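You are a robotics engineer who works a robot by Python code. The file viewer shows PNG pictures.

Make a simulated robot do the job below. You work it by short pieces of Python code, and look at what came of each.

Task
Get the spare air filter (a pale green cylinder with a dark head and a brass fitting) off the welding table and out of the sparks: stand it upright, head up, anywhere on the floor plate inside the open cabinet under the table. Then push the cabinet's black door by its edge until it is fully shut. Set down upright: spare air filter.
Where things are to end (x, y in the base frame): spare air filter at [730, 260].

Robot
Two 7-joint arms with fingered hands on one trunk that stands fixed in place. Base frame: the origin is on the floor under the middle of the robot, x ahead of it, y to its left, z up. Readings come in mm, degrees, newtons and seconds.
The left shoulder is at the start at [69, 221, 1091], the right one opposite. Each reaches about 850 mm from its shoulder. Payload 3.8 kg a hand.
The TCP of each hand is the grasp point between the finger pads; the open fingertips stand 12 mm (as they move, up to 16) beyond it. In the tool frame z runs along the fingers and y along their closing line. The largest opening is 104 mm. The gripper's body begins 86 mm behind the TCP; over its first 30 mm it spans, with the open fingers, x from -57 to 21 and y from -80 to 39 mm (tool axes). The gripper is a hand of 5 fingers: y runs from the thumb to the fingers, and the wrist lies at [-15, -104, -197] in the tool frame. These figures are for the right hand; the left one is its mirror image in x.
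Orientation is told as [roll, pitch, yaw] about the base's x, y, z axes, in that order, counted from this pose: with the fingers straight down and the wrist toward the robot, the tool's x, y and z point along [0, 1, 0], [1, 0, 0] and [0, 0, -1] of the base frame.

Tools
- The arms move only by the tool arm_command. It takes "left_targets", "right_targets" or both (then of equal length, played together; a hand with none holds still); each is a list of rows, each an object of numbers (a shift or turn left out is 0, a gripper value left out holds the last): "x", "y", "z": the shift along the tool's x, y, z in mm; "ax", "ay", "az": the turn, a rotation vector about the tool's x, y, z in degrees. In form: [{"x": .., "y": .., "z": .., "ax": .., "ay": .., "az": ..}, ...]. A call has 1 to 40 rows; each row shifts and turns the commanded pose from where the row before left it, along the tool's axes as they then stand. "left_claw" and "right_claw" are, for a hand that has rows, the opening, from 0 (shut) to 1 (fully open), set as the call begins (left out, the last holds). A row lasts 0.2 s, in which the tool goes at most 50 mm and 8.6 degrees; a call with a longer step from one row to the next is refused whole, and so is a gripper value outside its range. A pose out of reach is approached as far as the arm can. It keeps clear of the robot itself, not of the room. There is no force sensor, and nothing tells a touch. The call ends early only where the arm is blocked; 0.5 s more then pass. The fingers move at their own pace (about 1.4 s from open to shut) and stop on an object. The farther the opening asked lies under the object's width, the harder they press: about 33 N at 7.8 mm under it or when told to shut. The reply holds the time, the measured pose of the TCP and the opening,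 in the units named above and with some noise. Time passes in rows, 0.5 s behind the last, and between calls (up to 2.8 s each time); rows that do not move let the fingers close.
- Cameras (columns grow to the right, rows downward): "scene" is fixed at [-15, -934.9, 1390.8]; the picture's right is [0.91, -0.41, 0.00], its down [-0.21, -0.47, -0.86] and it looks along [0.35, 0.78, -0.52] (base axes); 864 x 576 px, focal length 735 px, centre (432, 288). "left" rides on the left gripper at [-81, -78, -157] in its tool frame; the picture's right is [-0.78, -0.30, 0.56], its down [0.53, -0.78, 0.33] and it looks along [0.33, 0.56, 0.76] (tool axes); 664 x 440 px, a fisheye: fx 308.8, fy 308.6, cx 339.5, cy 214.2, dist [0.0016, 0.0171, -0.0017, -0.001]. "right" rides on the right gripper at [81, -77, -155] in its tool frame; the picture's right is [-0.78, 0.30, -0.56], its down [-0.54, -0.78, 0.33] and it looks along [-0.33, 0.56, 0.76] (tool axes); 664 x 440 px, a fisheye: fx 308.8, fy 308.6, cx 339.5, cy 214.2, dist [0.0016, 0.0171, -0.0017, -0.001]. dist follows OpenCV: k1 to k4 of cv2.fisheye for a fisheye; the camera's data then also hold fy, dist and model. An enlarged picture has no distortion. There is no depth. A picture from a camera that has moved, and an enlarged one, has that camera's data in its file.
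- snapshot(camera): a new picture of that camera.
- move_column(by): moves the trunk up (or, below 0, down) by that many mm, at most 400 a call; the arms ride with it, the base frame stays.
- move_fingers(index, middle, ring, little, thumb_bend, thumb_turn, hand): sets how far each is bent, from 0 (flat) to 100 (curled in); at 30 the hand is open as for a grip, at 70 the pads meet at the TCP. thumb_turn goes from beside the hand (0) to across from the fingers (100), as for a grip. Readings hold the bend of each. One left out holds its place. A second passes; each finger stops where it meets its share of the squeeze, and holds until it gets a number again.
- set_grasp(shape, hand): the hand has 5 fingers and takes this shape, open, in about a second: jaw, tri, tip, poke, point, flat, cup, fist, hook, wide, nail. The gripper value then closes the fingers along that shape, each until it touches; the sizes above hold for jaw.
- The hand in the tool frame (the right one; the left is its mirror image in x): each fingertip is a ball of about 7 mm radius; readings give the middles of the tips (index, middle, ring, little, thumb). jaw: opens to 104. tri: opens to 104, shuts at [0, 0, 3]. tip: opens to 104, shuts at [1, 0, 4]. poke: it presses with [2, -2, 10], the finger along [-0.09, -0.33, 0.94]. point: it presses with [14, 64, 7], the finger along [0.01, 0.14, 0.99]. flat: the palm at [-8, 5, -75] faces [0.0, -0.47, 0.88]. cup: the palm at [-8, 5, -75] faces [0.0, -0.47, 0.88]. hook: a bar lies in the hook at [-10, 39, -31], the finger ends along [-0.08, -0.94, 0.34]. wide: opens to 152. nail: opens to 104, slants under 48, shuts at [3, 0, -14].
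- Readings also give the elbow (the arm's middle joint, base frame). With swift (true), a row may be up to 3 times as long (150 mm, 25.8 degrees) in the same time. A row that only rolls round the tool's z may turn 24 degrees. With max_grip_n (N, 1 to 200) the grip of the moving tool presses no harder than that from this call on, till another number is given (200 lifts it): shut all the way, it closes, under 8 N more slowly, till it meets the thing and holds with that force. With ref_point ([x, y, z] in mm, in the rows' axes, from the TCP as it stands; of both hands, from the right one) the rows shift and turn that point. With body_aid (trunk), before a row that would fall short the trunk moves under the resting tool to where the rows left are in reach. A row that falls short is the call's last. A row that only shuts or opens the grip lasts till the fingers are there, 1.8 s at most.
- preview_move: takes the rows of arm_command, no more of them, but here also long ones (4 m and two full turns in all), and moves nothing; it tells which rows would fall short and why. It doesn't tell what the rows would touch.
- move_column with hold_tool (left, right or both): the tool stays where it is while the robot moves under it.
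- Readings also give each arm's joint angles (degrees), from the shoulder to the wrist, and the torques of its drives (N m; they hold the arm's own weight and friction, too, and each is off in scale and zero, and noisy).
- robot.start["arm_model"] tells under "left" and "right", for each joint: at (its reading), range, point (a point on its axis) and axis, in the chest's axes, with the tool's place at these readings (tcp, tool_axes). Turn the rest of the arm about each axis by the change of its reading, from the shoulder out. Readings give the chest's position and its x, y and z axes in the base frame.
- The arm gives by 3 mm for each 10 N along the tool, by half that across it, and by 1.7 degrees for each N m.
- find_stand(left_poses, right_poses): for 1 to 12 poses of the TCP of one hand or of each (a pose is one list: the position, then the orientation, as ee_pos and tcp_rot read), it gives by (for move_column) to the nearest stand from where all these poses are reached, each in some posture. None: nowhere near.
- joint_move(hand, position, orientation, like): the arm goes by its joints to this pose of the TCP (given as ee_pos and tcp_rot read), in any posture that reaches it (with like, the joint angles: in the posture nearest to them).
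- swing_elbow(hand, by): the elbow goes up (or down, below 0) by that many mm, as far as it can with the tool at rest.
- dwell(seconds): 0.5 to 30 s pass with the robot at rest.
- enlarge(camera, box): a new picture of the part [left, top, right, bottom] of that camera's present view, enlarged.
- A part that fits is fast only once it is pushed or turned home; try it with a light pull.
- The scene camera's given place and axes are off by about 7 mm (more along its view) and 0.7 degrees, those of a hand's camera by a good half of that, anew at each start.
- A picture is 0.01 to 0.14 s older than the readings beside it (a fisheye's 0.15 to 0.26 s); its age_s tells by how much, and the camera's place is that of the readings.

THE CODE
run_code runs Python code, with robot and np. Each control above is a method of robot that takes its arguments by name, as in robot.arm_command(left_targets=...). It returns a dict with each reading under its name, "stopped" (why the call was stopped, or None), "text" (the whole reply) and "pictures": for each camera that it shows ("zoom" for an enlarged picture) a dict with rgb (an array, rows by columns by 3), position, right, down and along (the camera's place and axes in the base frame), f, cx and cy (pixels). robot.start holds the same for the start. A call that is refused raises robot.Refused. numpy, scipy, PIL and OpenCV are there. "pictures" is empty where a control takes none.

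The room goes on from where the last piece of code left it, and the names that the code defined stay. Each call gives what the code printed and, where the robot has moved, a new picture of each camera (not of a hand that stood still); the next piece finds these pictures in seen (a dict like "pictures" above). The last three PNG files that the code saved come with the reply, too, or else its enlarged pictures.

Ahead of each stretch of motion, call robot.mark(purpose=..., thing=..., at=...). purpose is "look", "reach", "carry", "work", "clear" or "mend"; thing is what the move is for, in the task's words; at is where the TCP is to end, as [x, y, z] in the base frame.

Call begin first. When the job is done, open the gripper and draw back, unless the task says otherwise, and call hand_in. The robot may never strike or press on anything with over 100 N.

Request:
begin()

```text
The code runs in /workdir/runs/start0.
time_s: 0.0
left_ee_pos: [483.8, 349.0, 1110.3]
left_tcp_rot: [0.0, 0.0, 0.1]
left_grip_width: 103.6
left_shape: jaw
left_bend: [30.0, 30.0, 30.0, 30.0, 30.0, 97.0]
left_fingertips: [[-6.1, 57.8, 2.8], [11.4, 59.4, 4.1], [27.9, 60.2, 0.0], [43.7, 57.2, -19.3], [-0.1, -58.9, 2.3]]
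left_joint angles: [74.2, 62.2, -14.4, 110.1, 69.9, -110.3, 26.1]
left_joint torques: [9.77, 4.01, 4.88, 0.57, -0.3, 0.63, -0.07]
left_elbow: [208.2, 476.7, 1050.6]
right_ee_pos: [426.0, -65.6, 1026.8]
right_tcp_rot: [0.2, 0.0, 0.0]
right_grip_width: 103.5
right_shape: jaw
right_bend: [30.0, 30.0, 30.0, 30.0, 30.0, 97.0]
right_fingertips: [[6.1, 58.0, 3.3], [-10.8, 58.9, 3.9], [-27.7, 59.1, -0.1], [-42.9, 56.6, -18.8], [0.6, -58.9, 1.9]]
right_joint angles: [98.6, 38.5, -60.9, 130.0, -113.5, 109.8, -100.7]
right_joint torques: [12.61, -0.11, 5.62, -1.89, -0.67, -0.28, 0.12]
right_elbow: [314.6, -385.0, 1091.9]
trunk travel left (down, up): [-175.0, 281.0]
chest position: [30.3, -0.1, 1099.8]
chest axes: [[0.9785, 0.0004, -0.2062], [-0.0004, 1.0, -0.0001], [0.2062, 0.0002, 0.9785]]
at 0 s; pictures: scene, right, left
```

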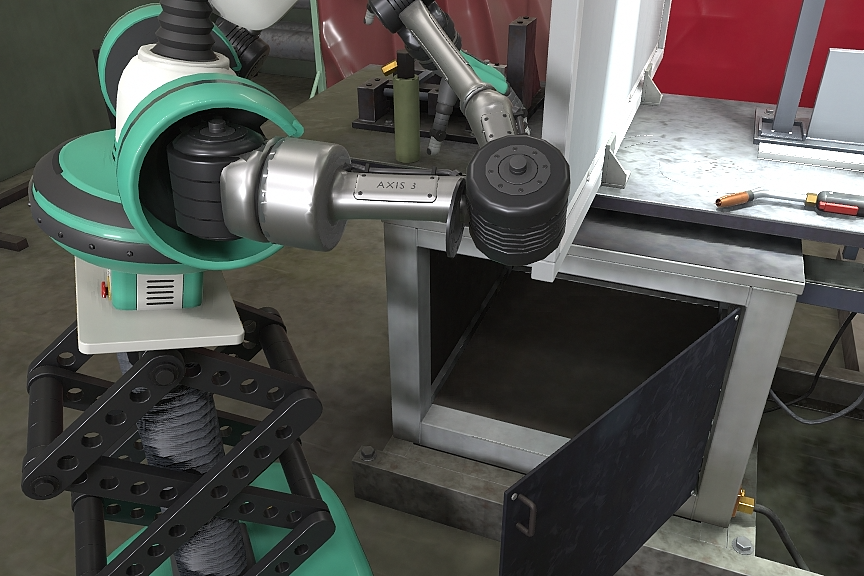

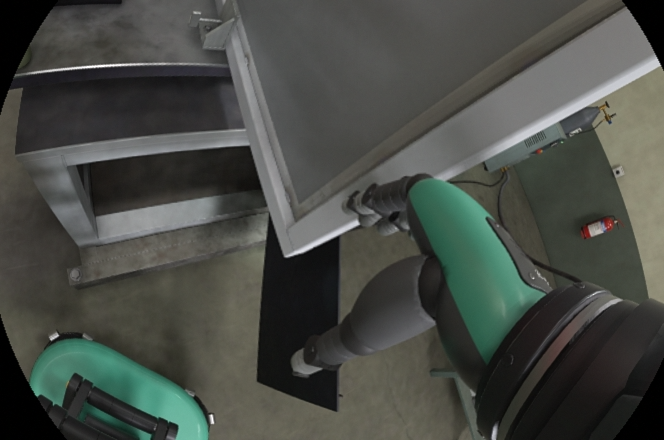

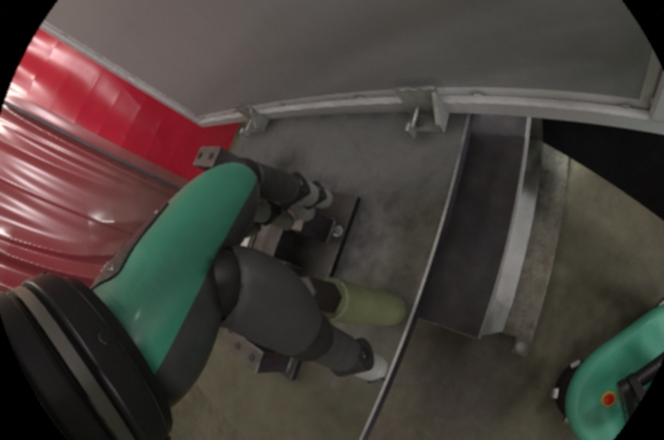

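```python
import json
s=robot.start
for k,v in s.items():
    if k not in('pictures','text'): print(k,v)
for k,p in s['pictures'].items():
    print(k,{a:b for a,b in p.items() if a!='rgb'})
r=robot.enlarge(camera='scene',box=[340,20,500,180])
print(r['text'])
```

```text
stopped None
time_s 0.0
left_ee_pos [483.8, 349.0, 1110.3]
left_tcp_rot [0.0, 0.0, 0.1]
left_grip_width 103.6
left_shape jaw
left_bend [30.0, 30.0, 30.0, 30.0, 30.0, 97.0]
left_fingertips [[-6.1, 57.8, 2.8], [11.4, 59.4, 4.1], [27.9, 60.2, 0.0], [43.7, 57.2, -19.3], [-0.1, -58.9, 2.3]]
left_joint angles [74.2, 62.2, -14.4, 110.1, 69.9, -110.3, 26.1]
left_joint torques [9.77, 4.01, 4.88, 0.57, -0.3, 0.63, -0.07]
left_elbow [208.2, 476.7, 1050.6]
right_ee_pos [426.0, -65.6, 1026.8]
right_tcp_rot [0.2, 0.0, 0.0]
right_grip_width 103.5
right_shape jaw
right_bend [30.0, 30.0, 30.0, 30.0, 30.0, 97.0]
right_fingertips [[6.1, 58.0, 3.3], [-10.8, 58.9, 3.9], [-27.7, 59.1, -0.1], [-42.9, 56.6, -18.8], [0.6, -58.9, 1.9]]
right_joint angles [98.6, 38.5, -60.9, 130.0, -113.5, 109.8, -100.7]
right_joint torques [12.61, -0.11, 5.62, -1.89, -0.67, -0.28, 0.12]
right_elbow [314.6, -385.0, 1091.9]
trunk travel left (down, up) [-175.0, 281.0]
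chest position [30.3, -0.1, 1099.8]
chest axes [[0.9785, 0.0004, -0.2062], [-0.0004, 1.0, -0.0001], [0.2062, 0.0002, 0.9785]]
arm_model {'left': {'at': [74.19, 62.21, -14.4, 110.1, 69.9, -110.28, 26.1], 'range': [[-66.0, 170.0], [-23.0, 147.0], [-147.0, 147.0], [2.0, 144.0], [-164.0, 164.0], [-115.0, 115.0], [-172.0, 172.0]], 'point': [[39.6, 152.0, 0.2], [39.6, 221.0, 0.2], [79.0, 298.5, -10.9], [184.7, 475.9, -11.0], [232.7, 456.0, 84.8], [297.9, 363.9, 277.2], [339.3, 363.9, 241.1]], 'axis': [[0.0, -1.0, -0.0001], [0.2722, -0.0001, 0.9622], [-0.4486, -0.8847, 0.1269], [0.7568, -0.4515, -0.4726], [-0.2923, 0.4129, -0.8626], [-0.2889, -0.898, -0.332], [-0.7538, -0.0004, 0.6571]], 'slides': [False, False, False, False, False, False, False], 'tcp': [440.8, 349.0, 105.8], 'tool_axes': [[-0.0003, 1.0, 0.0004], [0.9784, 0.0002, 0.2065], [0.2065, 0.0004, -0.9784]]}, 'right': {'at': [98.61, 38.52, -60.91, 130.03, -113.54, 109.8, -100.69], 'range': [[-66.0, 170.0], [-23.0, 147.0], [-147.0, 147.0], [2.0, 144.0], [-164.0, 164.0], [-115.0, 115.0], [-172.0, 172.0]], 'point': [[39.7, -152.2, 0.2], [39.7, -221.2, 0.2], [107.4, -275.7, 10.5], [279.3, -382.8, 51.1], [290.8, -287.0, 101.7], [259.3, -80.9, 180.9], [300.8, -80.8, 144.8]], 'axis': [[0.0, -1.0, -0.0001], [0.1499, 0.0001, -0.9887], [0.7735, -0.6228, 0.1172], [-0.4304, -0.3804, 0.8186], [-0.1413, 0.9241, 0.3551], [-0.6454, 0.186, -0.7408], [0.7541, 0.0011, -0.6567]], 'slides': [False, False, False, False, False, False, False], 'tcp': [402.3, -65.6, 9.6], 'tool_axes': [[-0.0005, 1.0, 0.0011], [0.9783, 0.0003, 0.207], [0.207, 0.0012, -0.9783]]}}
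scene {'position': array([ -15. , -934.9, 1390.8]), 'right': array([ 0.9124, -0.4093,  0.    ]), 'down': array([-0.2119, -0.4725, -0.8555]), 'along': array([ 0.3501,  0.7805, -0.5179]), 'f': 735.1, 'cx': 432.0, 'cy': 288.0, 'age_s': 0.093}
right {'position': array([ 348.5,   15. , 1180.8]), 'right': array([ 0.296 , -0.7766,  0.5561]), 'down': array([-0.7764, -0.5348, -0.3337]), 'along': array([ 0.5566, -0.333 , -0.7612]), 'f': 308.8, 'cx': 339.5, 'cy': 214.2, 'fy': 308.6, 'dist': array([ 0.0016,  0.0171, -0.0017, -0.001 ]), 'model': 'fisheye', 'age_s': 0.216}
left {'position': array([ 404.8,  267.9, 1268.6]), 'right': array([-0.2943, -0.7758, -0.5581]), 'down': array([-0.7783,  0.5335, -0.3312]), 'along': array([ 0.5547,  0.3368, -0.7608]), 'f': 308.8, 'cx': 339.5, 'cy': 214.2, 'fy': 308.6, 'dist': array([ 0.0016,  0.0171, -0.0017, -0.001 ]), 'model': 'fisheye', 'age_s': 0.189}
3.60 times; it has an f, cx and cy of its own
at 0 s; pictures: 002_zoom.png
```

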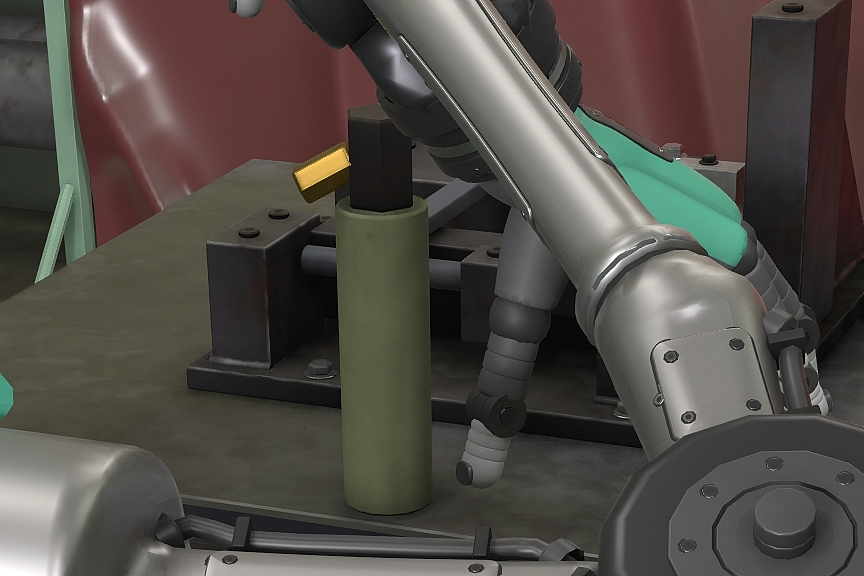

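```python
import cv2
from PIL import Image, ImageDraw
from scipy.spatial.transform import Rotation as Rot
np.set_printoptions(precision=1,suppress=True)
def ray(p,u,v):
    if p.get('model')=='fisheye':
        K=np.array([[p['f'],0,p['cx']],[0,p['fy'],p['cy']],[0,0,1.]])
        xd=(u-p['cx'])/p['f']; yd=(v-p['cy'])/p['fy']
        thd=np.hypot(xd,yd); th=thd
        k=p['dist']
        for i in range(20):
            th=thd/(1+k[0]*th**2+k[1]*th**4+k[2]*th**6+k[3]*th**8)
        d=np.array([np.sin(th)*xd/max(thd,1e-9),np.sin(th)*yd/max(thd,1e-9),np.cos(th)])
    else:
        d=np.array([(u-p['cx'])/p['f'],(v-p['cy'])/p.get('fy',p['f']),1.])
    w=d[0]*np.array(p['right'])+d[1]*np.array(p['down'])+d[2]*np.array(p['along'])
    return np.array(p['position'],float),w/np.linalg.norm(w)
def proj(p,X):
    d=np.array(X,float)-np.array(p['position'])
    x,y,z=d@np.array(p['right']),d@np.array(p['down']),d@np.array(p['along'])
    if p.get('model')=='fisheye':
        r=np.hypot(x,y); th=np.arctan2(r,z); k=p['dist']
        thd=th*(1+k[0]*th**2+k[1]*th**4+k[2]*th**6+k[3]*th**8)
        return np.array([p['cx']+p['f']*thd*x/max(r,1e-9),p['cy']+p['fy']*thd*y/max(r,1e-9)])
    return np.array([p['cx']+p['f']*x/z,p['cy']+p.get('fy',p['f'])*y/z])
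def tri(*rays):
    A=np.zeros((3,3));b=np.zeros(3)
    for o,d in rays:
        M=np.eye(3)-np.outer(d,d);A+=M;b+=M@o
    X=np.linalg.solve(A,b)
    return X,np.array([np.linalg.norm(np.cross(X-o,d)) for o,d in rays])
def hit(r,axis,val):
    o,d=r; return o+d*(val-o[axis])/d[axis]
S0=robot.start['pictures']
Z={}
def zoom(name,cam,box):
    r=robot.enlarge(camera=cam,box=box); Z[name]=r['pictures']['zoom']; 
    Image.fromarray(Z[name]['rgb']).save(name+'.png'); return Z[name]
zoom('s_f','scene',[340,20,500,180])
zoom('l_f','left',[280,230,460,380])
zoom('l_c','left',[400,70,640,380])
for k in Z: print(k,Z[k]['rgb'].shape,{a:b for a,b in Z[k].items() if a!='rgb'})
```

```text
s_f (576, 864, 3) {'position': array([ -15. , -934.9, 1390.8]), 'right': array([ 0.9, -0.4,  0. ]), 'down': array([-0.2, -0.5, -0.9]), 'along': array([ 0.4,  0.8, -0.5]), 'f': 2646.2, 'cx': 475.2, 'cy': 964.8, 'age_s': 0.093}
l_f (664, 664, 3) {'position': array([ 404.8,  267.9, 1268.6]), 'right': array([-0.3, -0.8, -0.6]), 'down': array([-0.8,  0.5, -0.3]), 'along': array([ 0.6,  0.3, -0.8]), 'f': 985.6, 'cx': 212.9, 'cy': -3.9, 'age_s': 0.189}
l_c (664, 664, 3) {'position': array([ 404.8,  267.9, 1268.6]), 'right': array([-0.3, -0.8, -0.6]), 'down': array([-0.8,  0.5, -0.3]), 'along': array([ 0.6,  0.3, -0.8]), 'f': 392.0, 'cx': -34.7, 'cy': 301.9, 'age_s': 0.189}
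at 0 s; pictures: s_f.png, l_f.png, l_c.png
```

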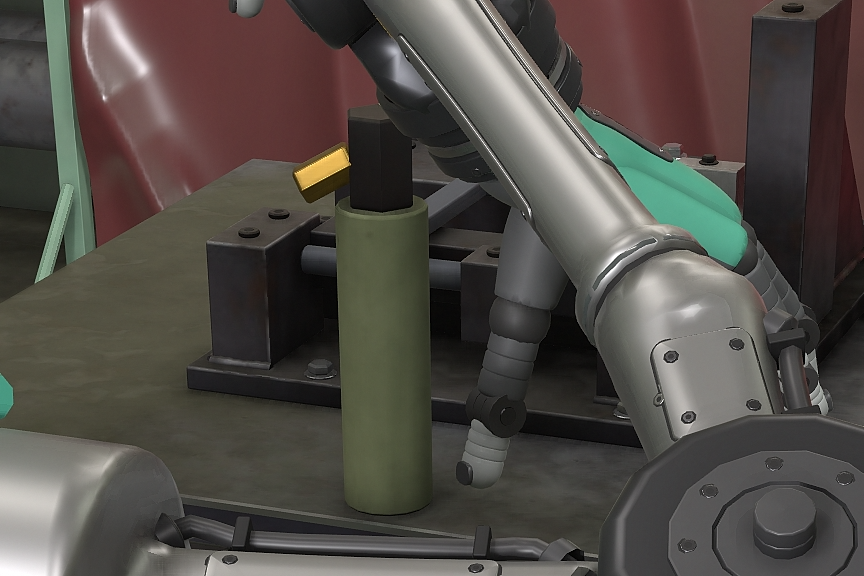

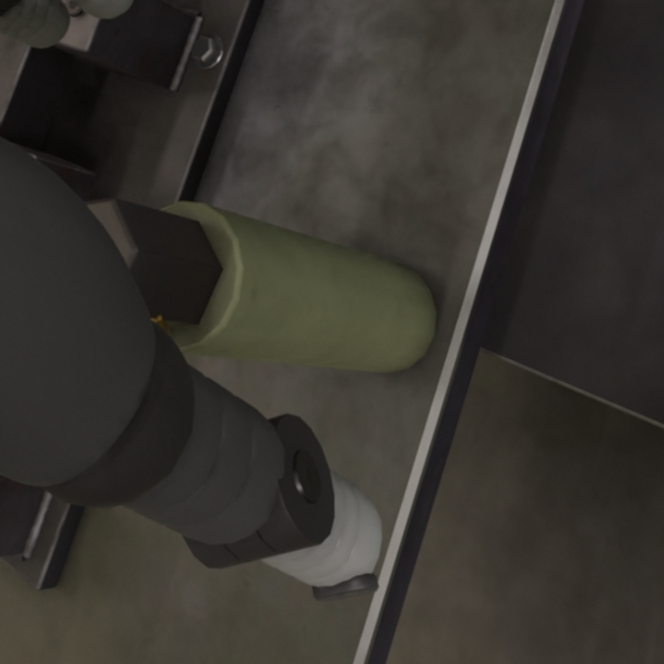

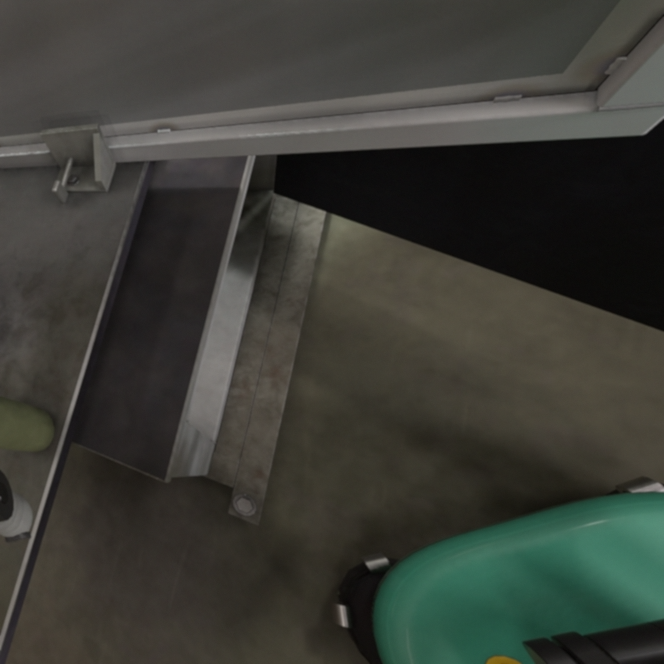

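```python
zoom('s_c','scene',[340,180,700,480])
zoom('s_d','scene',[470,230,830,576])
zoom('r_c','right',[0,40,300,300])
```

```text
at 0 s; pictures: s_c.png, s_d.png, r_c.png
```

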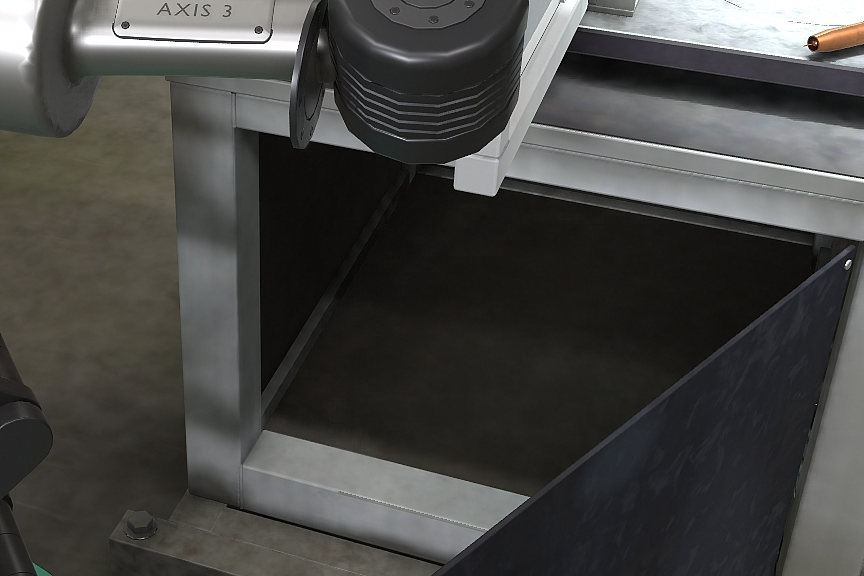

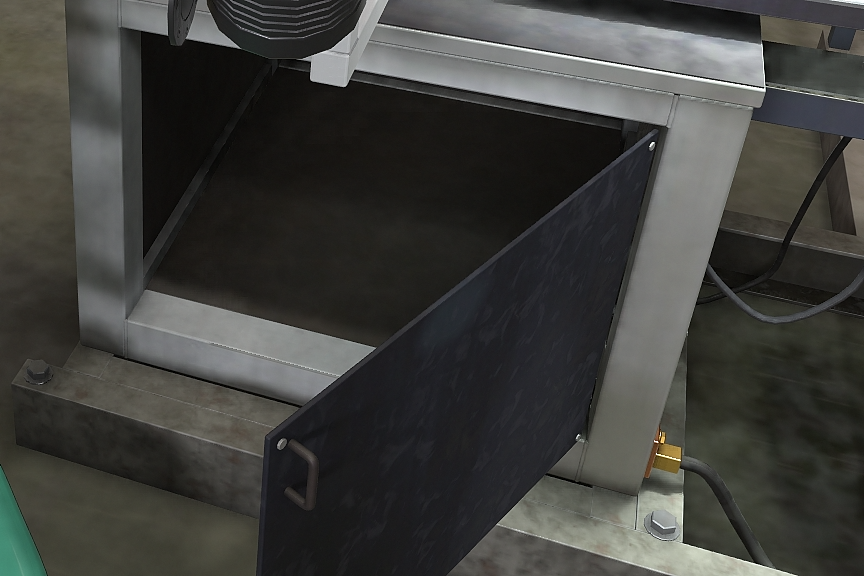

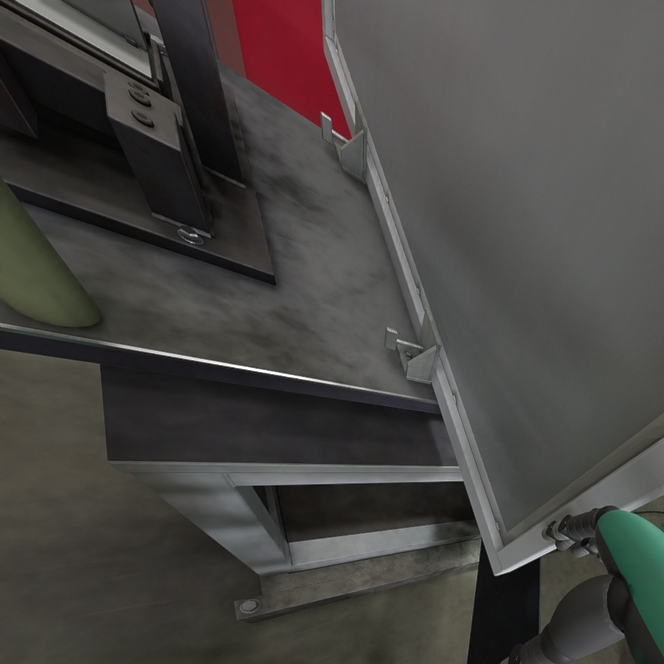

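```python
zoom('r_d','right',[220,200,400,430])
zoom('s_p','scene',[480,0,720,300])
zoom('s_h','scene',[470,440,590,576])
```

```text
at 0 s; pictures: r_d.png, s_p.png, s_h.png
```

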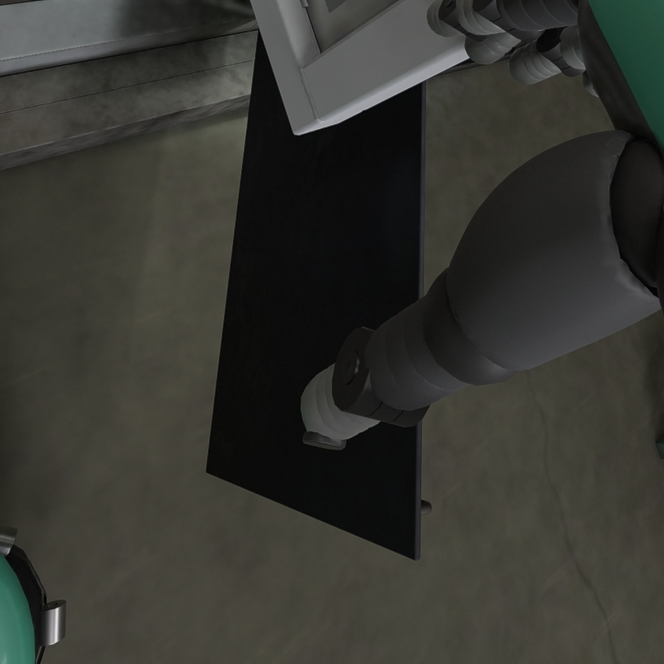

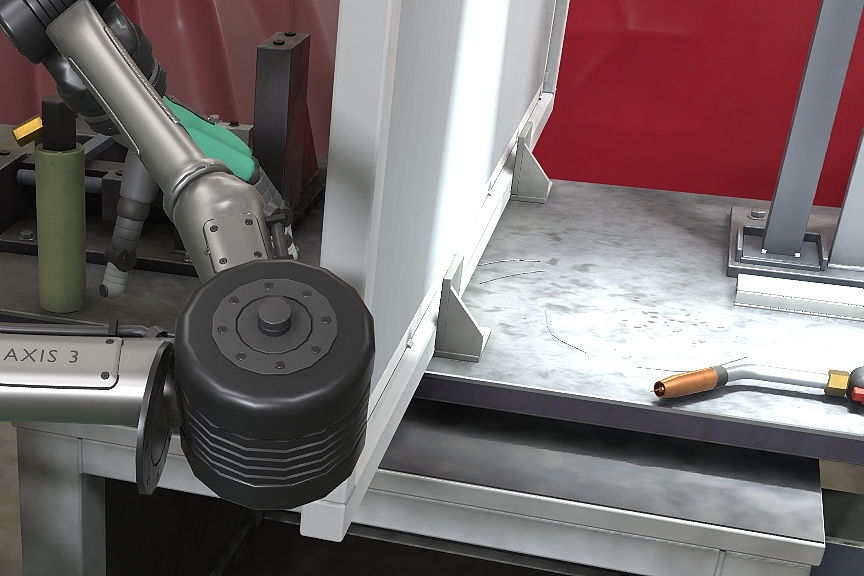

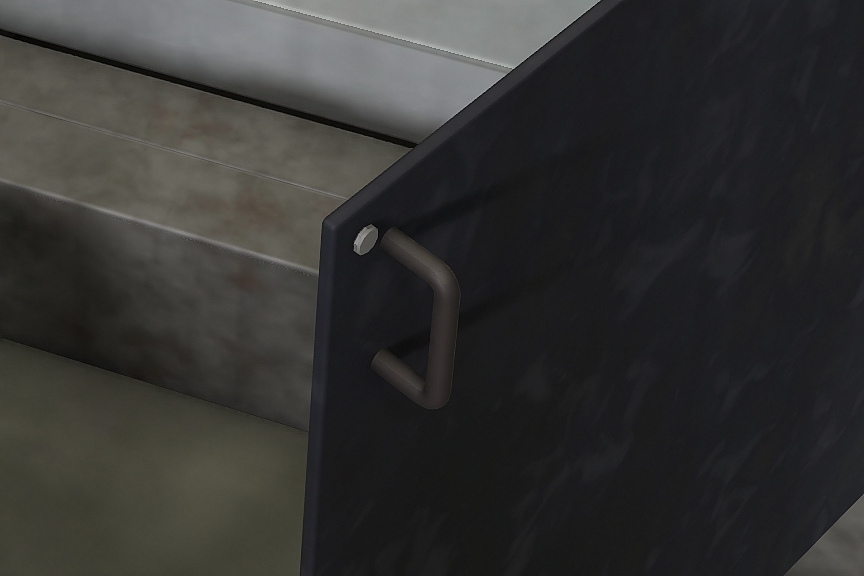

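```python
def T(name,**kw):
    X,e=tri(*[ray(Z[k],*v) for k,v in kw.items()]); print(name,X,e); return X
T('filter bot',s_f=(388,497),l_f=(385,318))
T('filter bot3',s_f=(388,497),l_f=(385,318),r_c=(58,305))
T('filter bodytop',s_f=(382,207),l_f=(172,277))
T('cab top FL',s_c=(165,76),l_c=(168,480),r_c=(109,462))
T('bolt',s_c=(140,520),l_c=(245,505),r_c=(249,605))
T('door top free',s_h=(328,220),r_d=(417,559))
T('part corner',s_c=(455,189),r_d=(297,134),l_c=(645,135))
T('open TL',s_c=(235,126),r_c=(236,486))
T('open BL',s_c=(242,464),r_c=(293,566))
T('sill back L',s_c=(264,430),r_c=(289,543))
T('base corner top',s_c=(109,538),r_c=(237,619),l_c=(258,524))
```

```text
filter bot [532.6 440.1 816.6] [11.7 11.7]
filter bot3 [531.4 437.2 809.8] [14.7 12.2 12.3]
filter bodytop [533.6 442.7 985.7] [11.4 11.4]
cab top FL [433.  341.9 733.9] [10.4  8.3  5.1]
bolt [363.1 311.1 155.3] [12.9  9.9  6.1]
door top free [ 343.7 -353.2  670. ] [6.2 6.2]
part corner [519.2 -97.6 806.2] [12.3  6.9  6.1]
open TL [483.6 265.  702.7] [7.1 7.1]
open BL [489.1 275.4 230.8] [9.7 9.7]
sill back L [540.  324.4 228.7] [10.3 10.3]
base corner top [323.6 311.2 141.2] [11.3  5.5  8.8]
at 0 s; pictures: none, as the robot has not moved
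```

```python
def H(name,k,uv,z): 
    X=hit(ray(Z[k],*uv),2,z); print(name,X); return X
a=H('cab top FL','s_c',(165,76),734)
b=H('cab top FR','s_d',(765,90),734)
print(np.degrees(np.arctan2(*(a-b)[[1,0]])),np.linalg.norm(a-b))
H('hinge top','s_d',(657,130),670)
H('free top','s_h',(328,220),670)
H('table edge','s_p',(430,373),812);H('table edge','s_p',(860,440),812)
H('table edge l','l_f',(556,0),812);H('table edge l','l_f',(358,660),812)
H('table edge r','r_c',(0,324),812);H('table edge r','r_c',(437,401),812)
R0=np.array([[0,1,0],[1,0,0],[0,0,-1.]]).T
def Rm(rpy): return Rot.from_euler('xyz',rpy,degrees=True).as_matrix()@R0
def rpy(R): return Rot.from_matrix(R@R0.T).as_euler('xyz',degrees=True)
for h in('left','right'):
    P=np.array(s[h+'_ee_pos']);R=Rm(s[h+'_tcp_rot'])
    for t in s[h+'_fingertips']:
        X=P+R@np.array(t)
        print(h,X,'own',proj(S0[h],X),'s_f',proj(Z['s_f'],X),'l_f',proj(Z['l_f'],X),'r_d',proj(Z['r_d'],X))
```

```text
cab top FL [444.3 343.4 734. ]
cab top FR [1026.2 -198.4  734. ]
137.0464262289018 794.993993704583
hinge top [ 952.1 -140.8  670. ]
free top [ 350.  -354.2  670. ]
table edge [812.4 123.9 812. ]
table edge [1082.7 -161.3  812. ]
table edge l [619.2 300.8 812. ]
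table edge l [399.3 517.2 812. ]
table edge r [478.4 411.  812. ]
table edge r [744.6 142.9 812. ]
left [ 541.6  343.  1107.5] own [327.6 196.2] s_f [445.2  17.4] l_f [174.9 -61.4] r_d [-2701.3 -3909. ]
left [ 543.2  360.5 1106.2] own [310.3 208.2] s_f [434.3  13.2] l_f [119.5 -23.1] r_d [-3144.4 -4364.6]
left [ 544.   377.  1110.3] own [290.8 217.2] s_f [422.9  -1.4] l_f [56.3  5.9] r_d [-4015.4 -5406.4]
left [ 540.9  392.8 1129.6] own [259.3 223.3] s_f [405.1 -45.7] l_f [-49.2  25.8] r_d [ -8836.8 -11651.8]
left [ 424.9  348.8 1108. ] own [376.7 357.4] s_f [223.2  34.6] l_f [341.5 491.4] r_d [15276.2 11481.1]
right [ 484.   -59.5 1023.5] own [354.2 196.2] s_f [720.  446.8] l_f [ 3227.8 -1276.7] r_d [455.7  -7.5]
right [ 484.9  -76.4 1022.9] own [371.4 208.3] s_f [742.8 461.9] l_f [ 3463.2 -1409.6] r_d [495.4  20.5]
right [ 485.1  -93.3 1026.8] own [391.4 218.5] s_f [765.2 466.3] l_f [ 3824.5 -1619.2] r_d [542.1  44. ]
right [ 482.6 -108.6 1045.5] own [422.6 224. ] s_f [782.2 433.3] l_f [ 4717.9 -2149.3] r_d [617.4  57.1]
right [ 367.1  -65.  1024.9] own [304.7 360.9] s_f [455.6 492.3] l_f [ 7841.1 -1275. ] r_d [335.1 399.7]
at 0 s; pictures: none, as the robot has not moved
```

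```python
zoom('s1','scene',[345,0,489,96])
zoom('s2','scene',[345,400,489,496])
zoom('s3','scene',[370,200,514,296])
```

```text
at 0 s; pictures: s1.png, s2.png, s3.png
```

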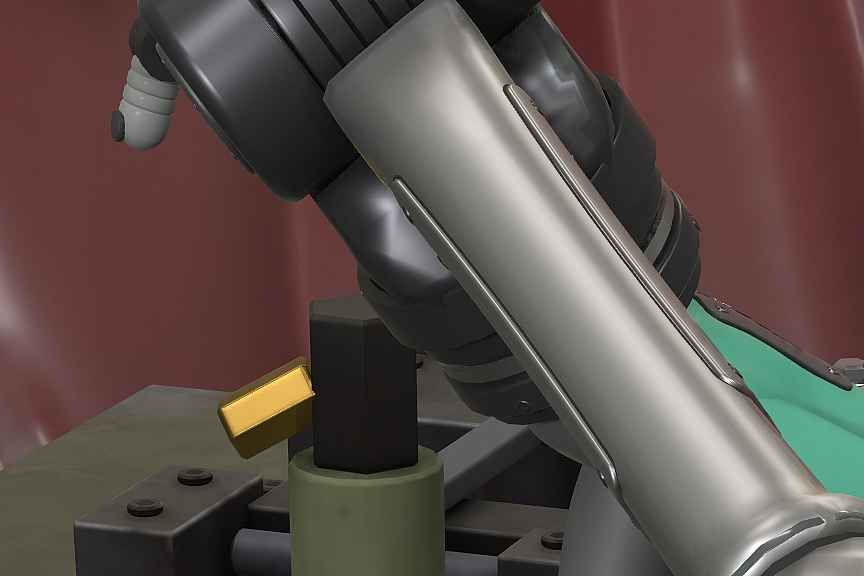

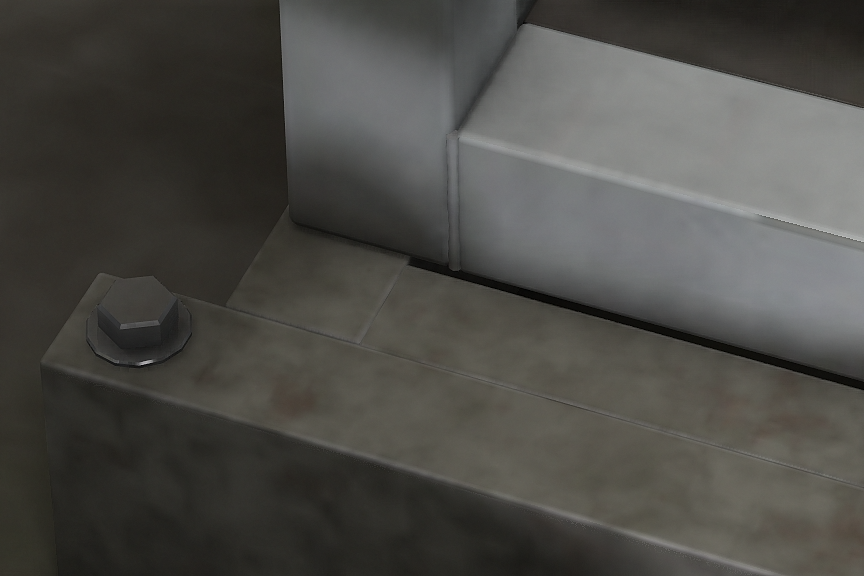

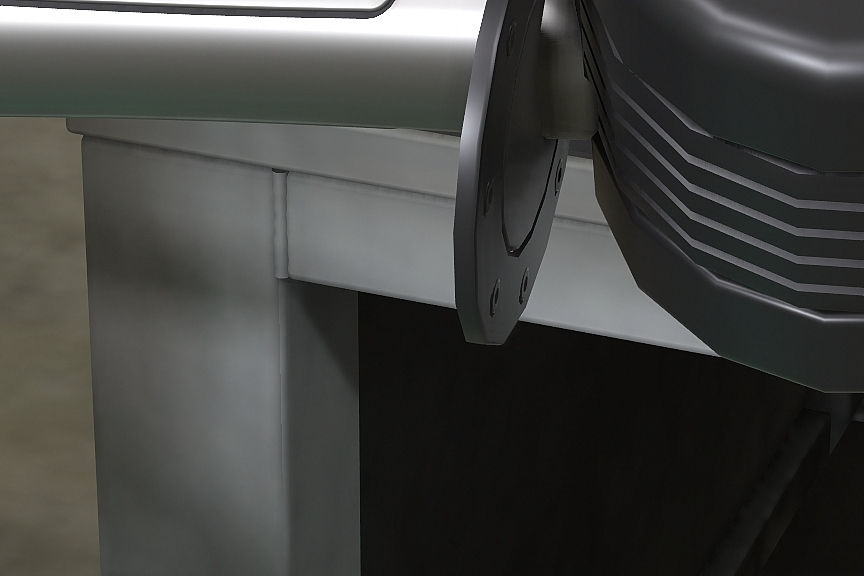

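```python
zoom('r1','right',[10,130,130,300])
zoom('l1','left',[450,290,560,380])
zoom('r2','right',[170,0,320,270])
```

```text
at 0 s; pictures: r1.png, l1.png, r2.png
```

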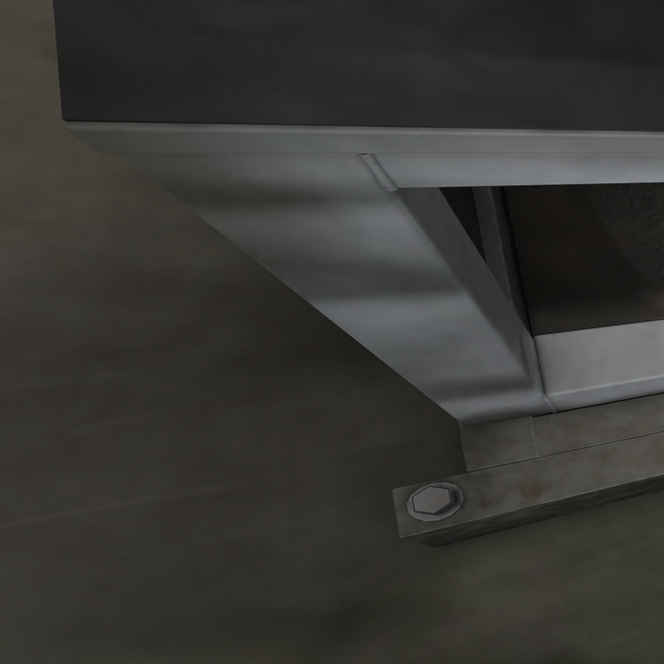

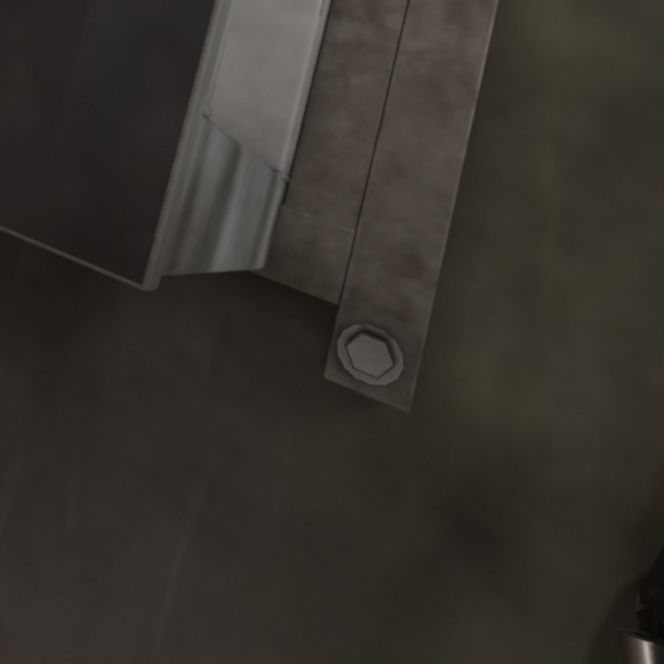

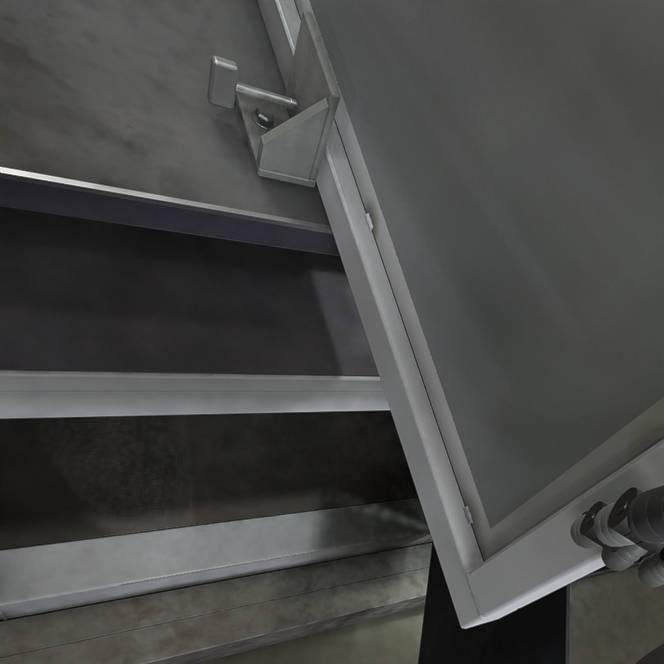

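```python
from scipy.optimize import least_squares
obs={
'bolt':dict(s2=(137,299),r1=(431,500),l1=(370,356)),
'baseF':dict(s2=(41,364),r1=(400,538),l1=(410,411)),
'baseB':dict(s2=(102,273),r1=(392,489),l1=(325,377)),
'notch':dict(s2=(227,305),r1=(467,472),l1=(339,304)),
'openTL':dict(s3=(288,279),r1=(398,188)),
'weldtop':dict(s3=(279,170),r1=(365,154)),
'openBL':dict(s2=(459,134),r1=(544,395)),
'sillB':dict(s2=(524,24),r1=(534,336)),
'captop':dict(r1=(63,121),l1=(142,288)),
'door':dict(s_h=(326,220),r_d=(415,559)),
'part':dict(s_c=(454,189),r_d=(295,134),l_c=(644,135)),
'fbot':dict(s_f=(388,497),l_f=(385,318)),
'ftop':dict(s_f=(382,207),l_f=(172,277)),
}
known=[('s_f',(484,469),np.array([367.1,-65.,1024.9])),('s1',(145,128),np.array([424.9,348.8,1108.])),
 ('r_d',(333,405),np.array([367.1,-65.,1024.9]))]
def adj(p,c):
    q=dict(p); Rr=Rot.from_rotvec(np.radians(c[3:6])).as_matrix()
    q['position']=np.array(p['position'])+c[:3]
    for a in('right','down','along'): q[a]=Rr@np.array(p[a])
    return q
names=list(obs)
X0=np.array([tri(*[ray(Z[k],*v) for k,v in obs[n].items()])[0] for n in names])
ci={'s':0,'r':1,'l':2}
def res(x):
    C=x[:18].reshape(3,6);X=x[18:].reshape(-1,3);r=[]
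    for n,P in zip(names,X):
        for k,uv in obs[n].items():
            p=adj(Z[k],C[ci[k[0]]]); sg=5 if n[0]=='f' else 2
            r+=list((proj(p,P)-uv)/sg)
    for k,uv,P in known:
        p=adj(Z[k],C[ci[k[0]]]); r+=list((proj(p,P)-uv)/(4 if k[0]=='s' else 12))
    r+=list(C[0]/[5,5,5,.45,.45,.45])+list((C[1:]/[3,3,3,.3,.3,.3]).ravel())
    D=dict(zip(names,X))
    r+=[(D['baseF'][2]-D['baseB'][2])/1,(D['baseF'][2]-D['notch'][2])/1,(D['openBL'][2]-D['sillB'][2])/1]
    r+=list((D['openTL'][:2]-D['openBL'][:2])/1.5)+list((D['fbot'][:2]-D['ftop'][:2])/2)
    return np.array(r)
sol=least_squares(res,np.r_[np.zeros(18),X0.ravel()])
CC=sol.x[:18].reshape(3,6);np.set_printoptions(precision=2);print(CC,sol.cost);np.set_printoptions(precision=1)
LM=dict(zip(names,sol.x[18:].reshape(-1,3)))
for n in names: print(n,LM[n])
print(np.round(sol.fun,1))
```

```text
[[ 0.77  1.72 -0.48 -0.4   0.52  0.5 ]
 [-1.42  3.28  5.71 -0.19 -0.15  0.13]
 [ 3.58 -1.81 -1.91 -0.15  0.04 -0.24]] 12.763965937997261
bolt [357.5 315.3 134.9]
baseF [316.2 314.2 117.2]
baseB [354.4 352.8 117.3]
notch [394.7 314.7 117.4]
openTL [486.2 289.2 672.2]
weldtop [481.7 285.7 716.7]
openBL [487.  290.8 194.8]
sillB [537.9 341.8 194.4]
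captop [430.4 348.5 728.6]
door [ 337.7 -355.7  664.4]
part [516.5 -97.6 801.2]
fbot [530.2 447.4 798.3]
ftop [530.6 448.  972.3]
[ 0.1  0.1 -0.4 -0.2  0.2 -0.1  0.6 -0.2 -0.1  0.1  0.2  0.7 -0.3  0.1
 -0.  -0.1 -0.  -0.4 -0.   0.2 -0.  -0.2 -0.1  0.   0.6  0.5 -0.9 -0.8
 -0.2  0.   0.2 -0.2 -0.6  0.1  1.5  0.6 -0.2 -0.5  0.7  0.4 -0.4  0.5
 -0.1 -0.6  0.2 -0.  -0.3  0.3 -0.3  0.1  0.5 -0.3  0.   0.5 -0.1  0.3
 -0.5 -0.1 -0.3 -0.4  0.4 -0.1 -0.3 -0.9  0.2  0.2  0.1 -0.5  0.2  0.3
 -0.1 -0.9  1.2  1.1 -0.5  1.1  1.9 -0.6 -0.5  0.4  1.2 -0.6 -0.6 -0.5
  0.1 -0.8 -0.1 -0.1  0.3 -0.5 -1.1 -0.2 -0.3]
at 0 s; pictures: none, as the robot has not moved
```

```python
def A(k): return adj(Z[k],CC[ci[k[0]]])
O=np.array([486.6,290,0]);U=np.array([1,-1,0])/2**.5;N=np.array([1,1,0])/2**.5
def cab(X): d=np.array(X)-O; return np.array([d@U,d@N,d[2]])
def uncab(u,n,z): return O+u*U+n*N+np.array([0,0,z])
def hitp(r,nv,val):
    o,d=r; return o+d*(val-(o-O)@nv)/(d@nv)
def Hz(name,k,uv,z):
    X=hit(ray(A(k),*uv),2,z); print(name,X,'cab',cab(X)); return X
def Hn(name,k,uv,n):
    X=hitp(ray(A(k),*uv),N,n); print(name,X,'cab',cab(X)); return X
for n in names: print(n,cab(LM[n]))
Hz('cap FR','s_d',(765,90),728.6)
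Hz('hinge top','s_d',(657,130),664.4)
Hn('hinge top','s_d',(657,130),0)
Hn('open TR','s_d',(668,126),0)
Hn('open BR','s_d',(588,440),0)
for k,uv in[('s_p',(430,373)),('s_p',(860,440)),('l_f',(556,0)),('l_f',(358,660)),('r_c',(0,324)),('r_c',(437,401))]: Hz('table edge',k,uv,799)
Hn('head top','s1',(362,309),cab(LM['ftop'])[1])
for uv in [(290,470),(443,470),(312,400),(416,400)]: Hn('w','s1',uv,cab(LM['ftop'])[1])
Hn('brass end','s1',(232,432),cab(LM['ftop'])[1]);Hn('brass root','s1',(310,392),cab(LM['ftop'])[1])
X=hitp(ray(A('r_d'),206,472),np.array([1.,0,0]),337.7-O[0]);print('door bottom',X)
X=hitp(ray(A('r_d'),206,472),np.array([0,1.,0]),-355.7-O[1]);print('door bottom',X)
zoom('s4','scene',[660,270,804,366])
zoom('s5','scene',[410,250,590,440])
im=Z['s5']['rgb'].astype(float); Image.fromarray(np.clip(255*(im/255)**.5*1.3,0,255).astype('uint8')).save('s5.png')
zoom('s6','scene',[640,450,784,546])
```

```text
bolt [-109.1  -73.4  134.9]
baseF [-137.6 -103.4  117.2]
baseB [-137.9  -49.1  117.3]
notch [-82.4 -47.5 117.4]
openTL [  0.3  -0.8 672.2]
weldtop [ -0.4  -6.6 716.7]
openBL [ -0.3   0.9 194.8]
sillB [ -0.4  72.9 194.4]
captop [-81.1   1.6 728.6]
door [ 351.3 -561.9  664.4]
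part [ 295.2 -253.   801.2]
fbot [-80.5 142.2 798.3]
ftop [-80.6 142.8 972.3]
cap FR [ 999.7 -202.8  728.6] cab [711.2  14.4 728.6]
hinge top [ 927.4 -145.6  664.4] cab [619.7   3.7 664.4]
hinge top [ 924.6 -148.   666.6] cab [619.4   0.  666.6]
open TR [ 931.4 -154.8  673.9] cab [629.    0.  673.9]
open BR [ 933.2 -156.6  198.5] cab [631.6  -0.  198.5]
table edge [795.4 124.6 799. ] cab [335.3 101.4 799. ]
table edge [1066.3 -157.7  799. ] cab [726.5  93.3 799. ]
table edge [627.7 297.6 799. ] cab [ 94.4 105.2 799. ]
table edge [403.5 519.9 799. ] cab [-221.3  103.8  799. ]
table edge [483.3 432.2 799. ] cab [-102.9   98.2  799. ]
table edge [764.6 152.5 799. ] cab [293.8  99.3 799. ]
head top [ 530.8  447.7 1022.6] cab [ -80.2  142.8 1022.6]
w [511.  467.5 966.8] cab [-108.2  142.8  966.8]
w [550.7 427.9 972.3] cab [-52.2 142.8 972.3]
w [517.4 461.2 991.1] cab [-99.3 142.8 991.1]
w [544.1 434.5 994.6] cab [-61.5 142.8 994.6]
brass end [496.1 482.4 977.6] cab [-129.3  142.8  977.6]
brass root [516.9 461.6 993.7] cab [-99.9 142.8 993.7]
door bottom [ 337.7 -394.8   97.8]
door bottom [ 338.6 -355.7  200.8]
at 0 s; pictures: s4.png, s5.png, s6.png
```

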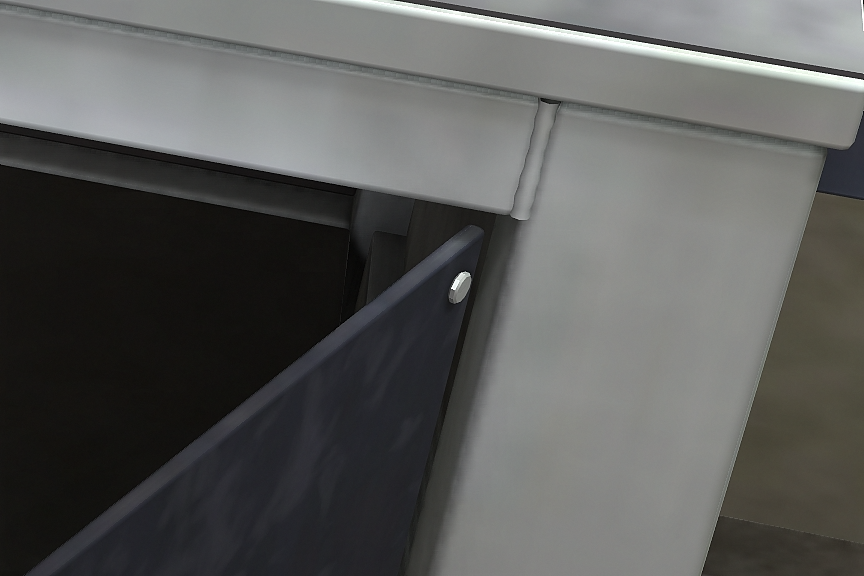

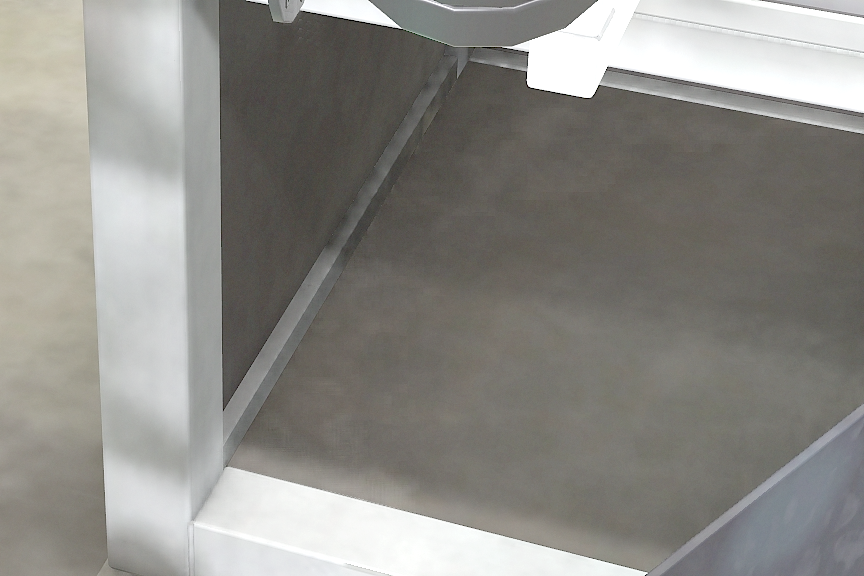

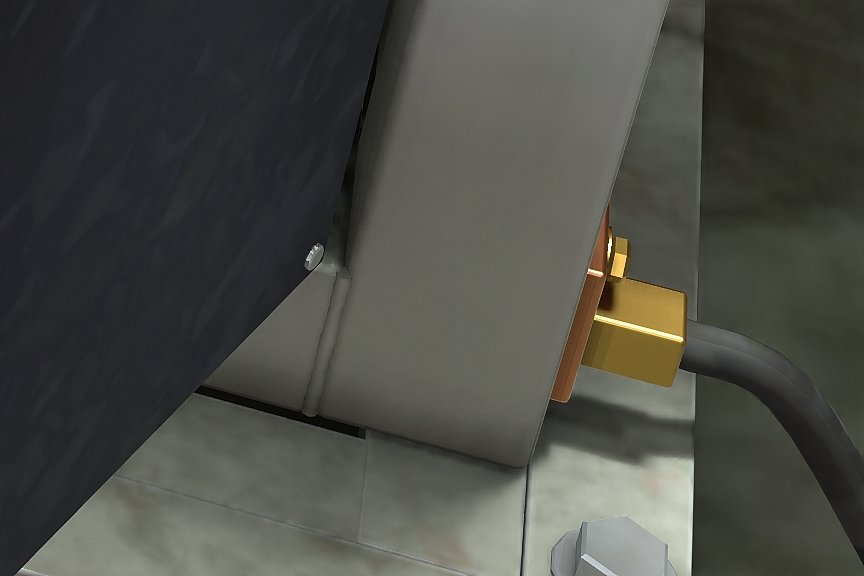

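```python
def bright(name,g=.5,k=1.5):
    im=Z[name]['rgb'].astype(float); Image.fromarray(np.clip(255*(im/255)**g*k,0,255).astype('uint8')).save(name+'.png')
zoom('s7','scene',[400,320,544,416]);bright('s7')
zoom('r3','right',[62,150,122,225]);bright('r3')
zoom('s8','scene',[440,240,584,336]);bright('s8',.5,1.8)
```

```text
at 0 s; pictures: s7.png, r3.png, s8.png
```

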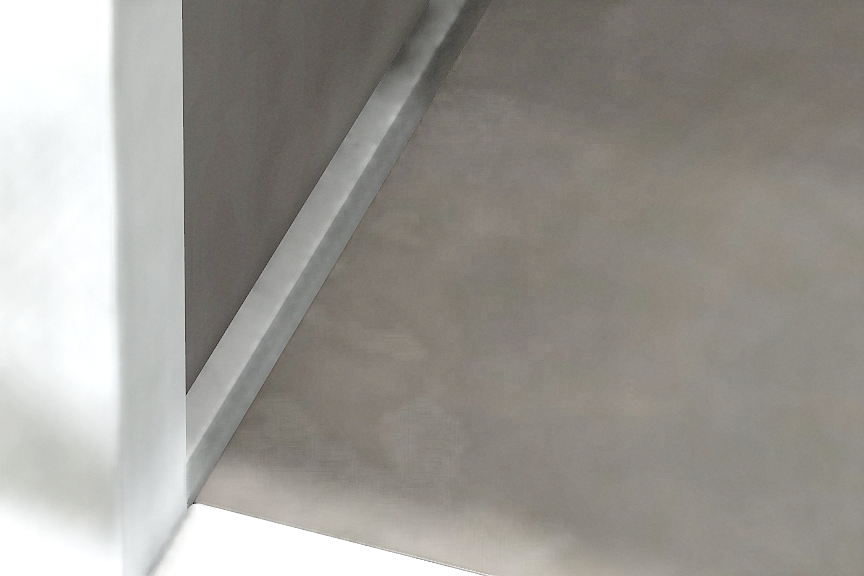

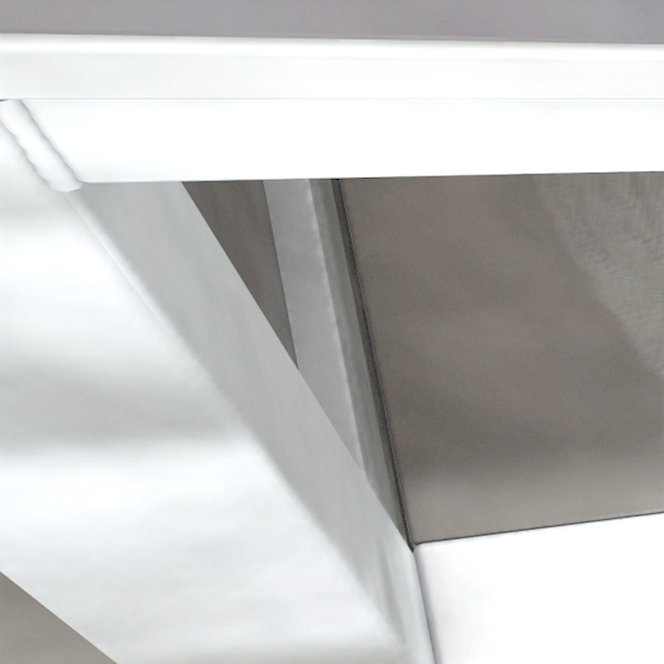

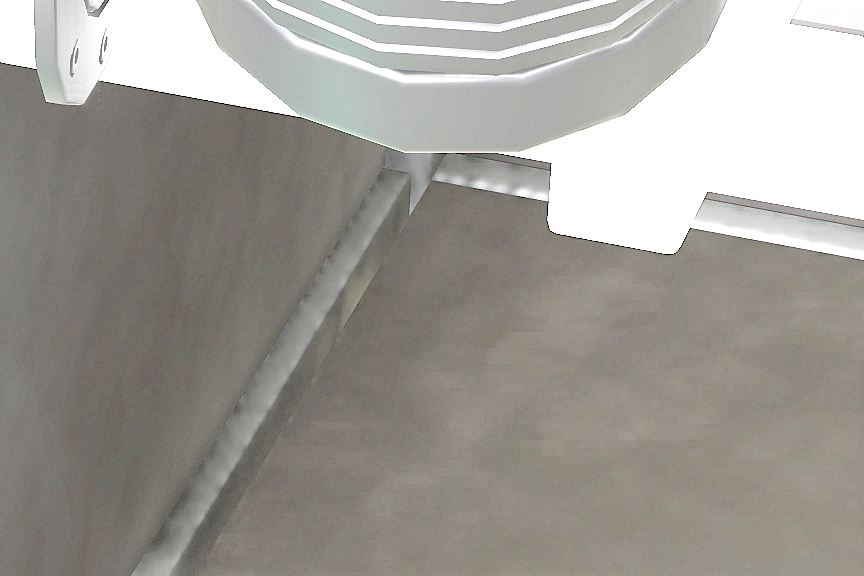

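```python
def side(psi,th,roll=0):
    p,t=np.radians([psi,th])
    z=np.array([np.cos(p)*np.cos(t),np.sin(p)*np.cos(t),-np.sin(t)]);y=np.array([-np.sin(p),np.cos(p),0])
    return np.c_[np.cross(y,z),y,z]@Rot.from_euler('z',roll,degrees=True).as_matrix()
def pose(P,R): return [float(v) for v in list(P)+list(rpy(R))]
for th in(0,15,30,45,60):
    for psi in(-20,0,20,45):
        out=[]
        for P in([530.5,447.7,925],[730,260,320]):
            try:
                r=robot.find_stand(left_poses=[pose(P,side(psi,th))]); out.append(r['text'][:110])
            except Exception as e: out.append(str(e))
        print(th,psi,out)
print(r)
Hz('fix plate FL','s_f',(188,389),799);Hz('fix plate F','s_f',(630,446),799)
Hz('fix plate corner','r_c',(276,284),799)
for n in(215,230,245): Hn('block top','s_f',(207,243),n);Hn('block bot','s_f',(212,358),n);Hn('block2 top','s_f',(462,262),n)
```

```text
0 -20 ['by: 0.0', 'by: None']
0 0 ['by: 0.0', 'by: None']
0 20 ['by: 0.0', 'by: None']
0 45 ['by: 0.0', 'by: None']
15 -20 ['by: 0.0', 'by: None']
15 0 ['by: 0.0', 'by: None']
15 20 ['by: 0.0', 'by: None']
15 45 ['by: 0.0', 'by: None']
30 -20 ['by: 0.0', 'by: None']
30 0 ['by: 0.0', 'by: None']
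30 20 ['by: 0.0', 'by: None']
30 45 ['by: 0.0', 'by: None']
45 -20 ['by: 0.0', 'by: None']
45 0 ['by: 0.0', 'by: None']
45 20 ['by: 0.0', 'by: None']
45 45 ['by: 0.0', 'by: None']
60 -20 ['by: 0.0', 'by: None']
60 0 ['by: 0.0', 'by: None']
60 20 ['by: 0.0', 'by: None']
60 45 ['by: 0.0', 'by: None']
{'stopped': None, 'text': 'by: None', 'by': None, 'pictures': {}}
fix plate FL [481.9 676.6 799. ] cab [-276.7  270.   799. ]
fix plate F [699.  463.6 799. ] cab [ 27.4 272.9 799. ]
fix plate corner [746.1 412.4 799. ] cab [ 96.9 270.1 799. ]
block top [477.3 603.3 915.6] cab [-228.1  215.   915.6]
block bot [476.4 604.2 843.2] cab [-229.4  215.   843.2]
block2 top [595.7 485.  921.6] cab [-60.7 215.  921.6]
block top [482.5 619.4 910.6] cab [-235.8  230.   910.6]
block bot [481.6 620.3 837.5] cab [-237.1  230.   837.5]
block2 top [602.1 499.8 916.6] cab [-66.7 230.  916.6]
block top [487.6 635.5 905.7] cab [-243.6  245.   905.7]
block bot [486.7 636.4 831.7] cab [-244.9  245.   831.7]
block2 top [608.4 514.6 911.7] cab [-72.7 245.  911.7]
at 0 s; pictures: scene
```

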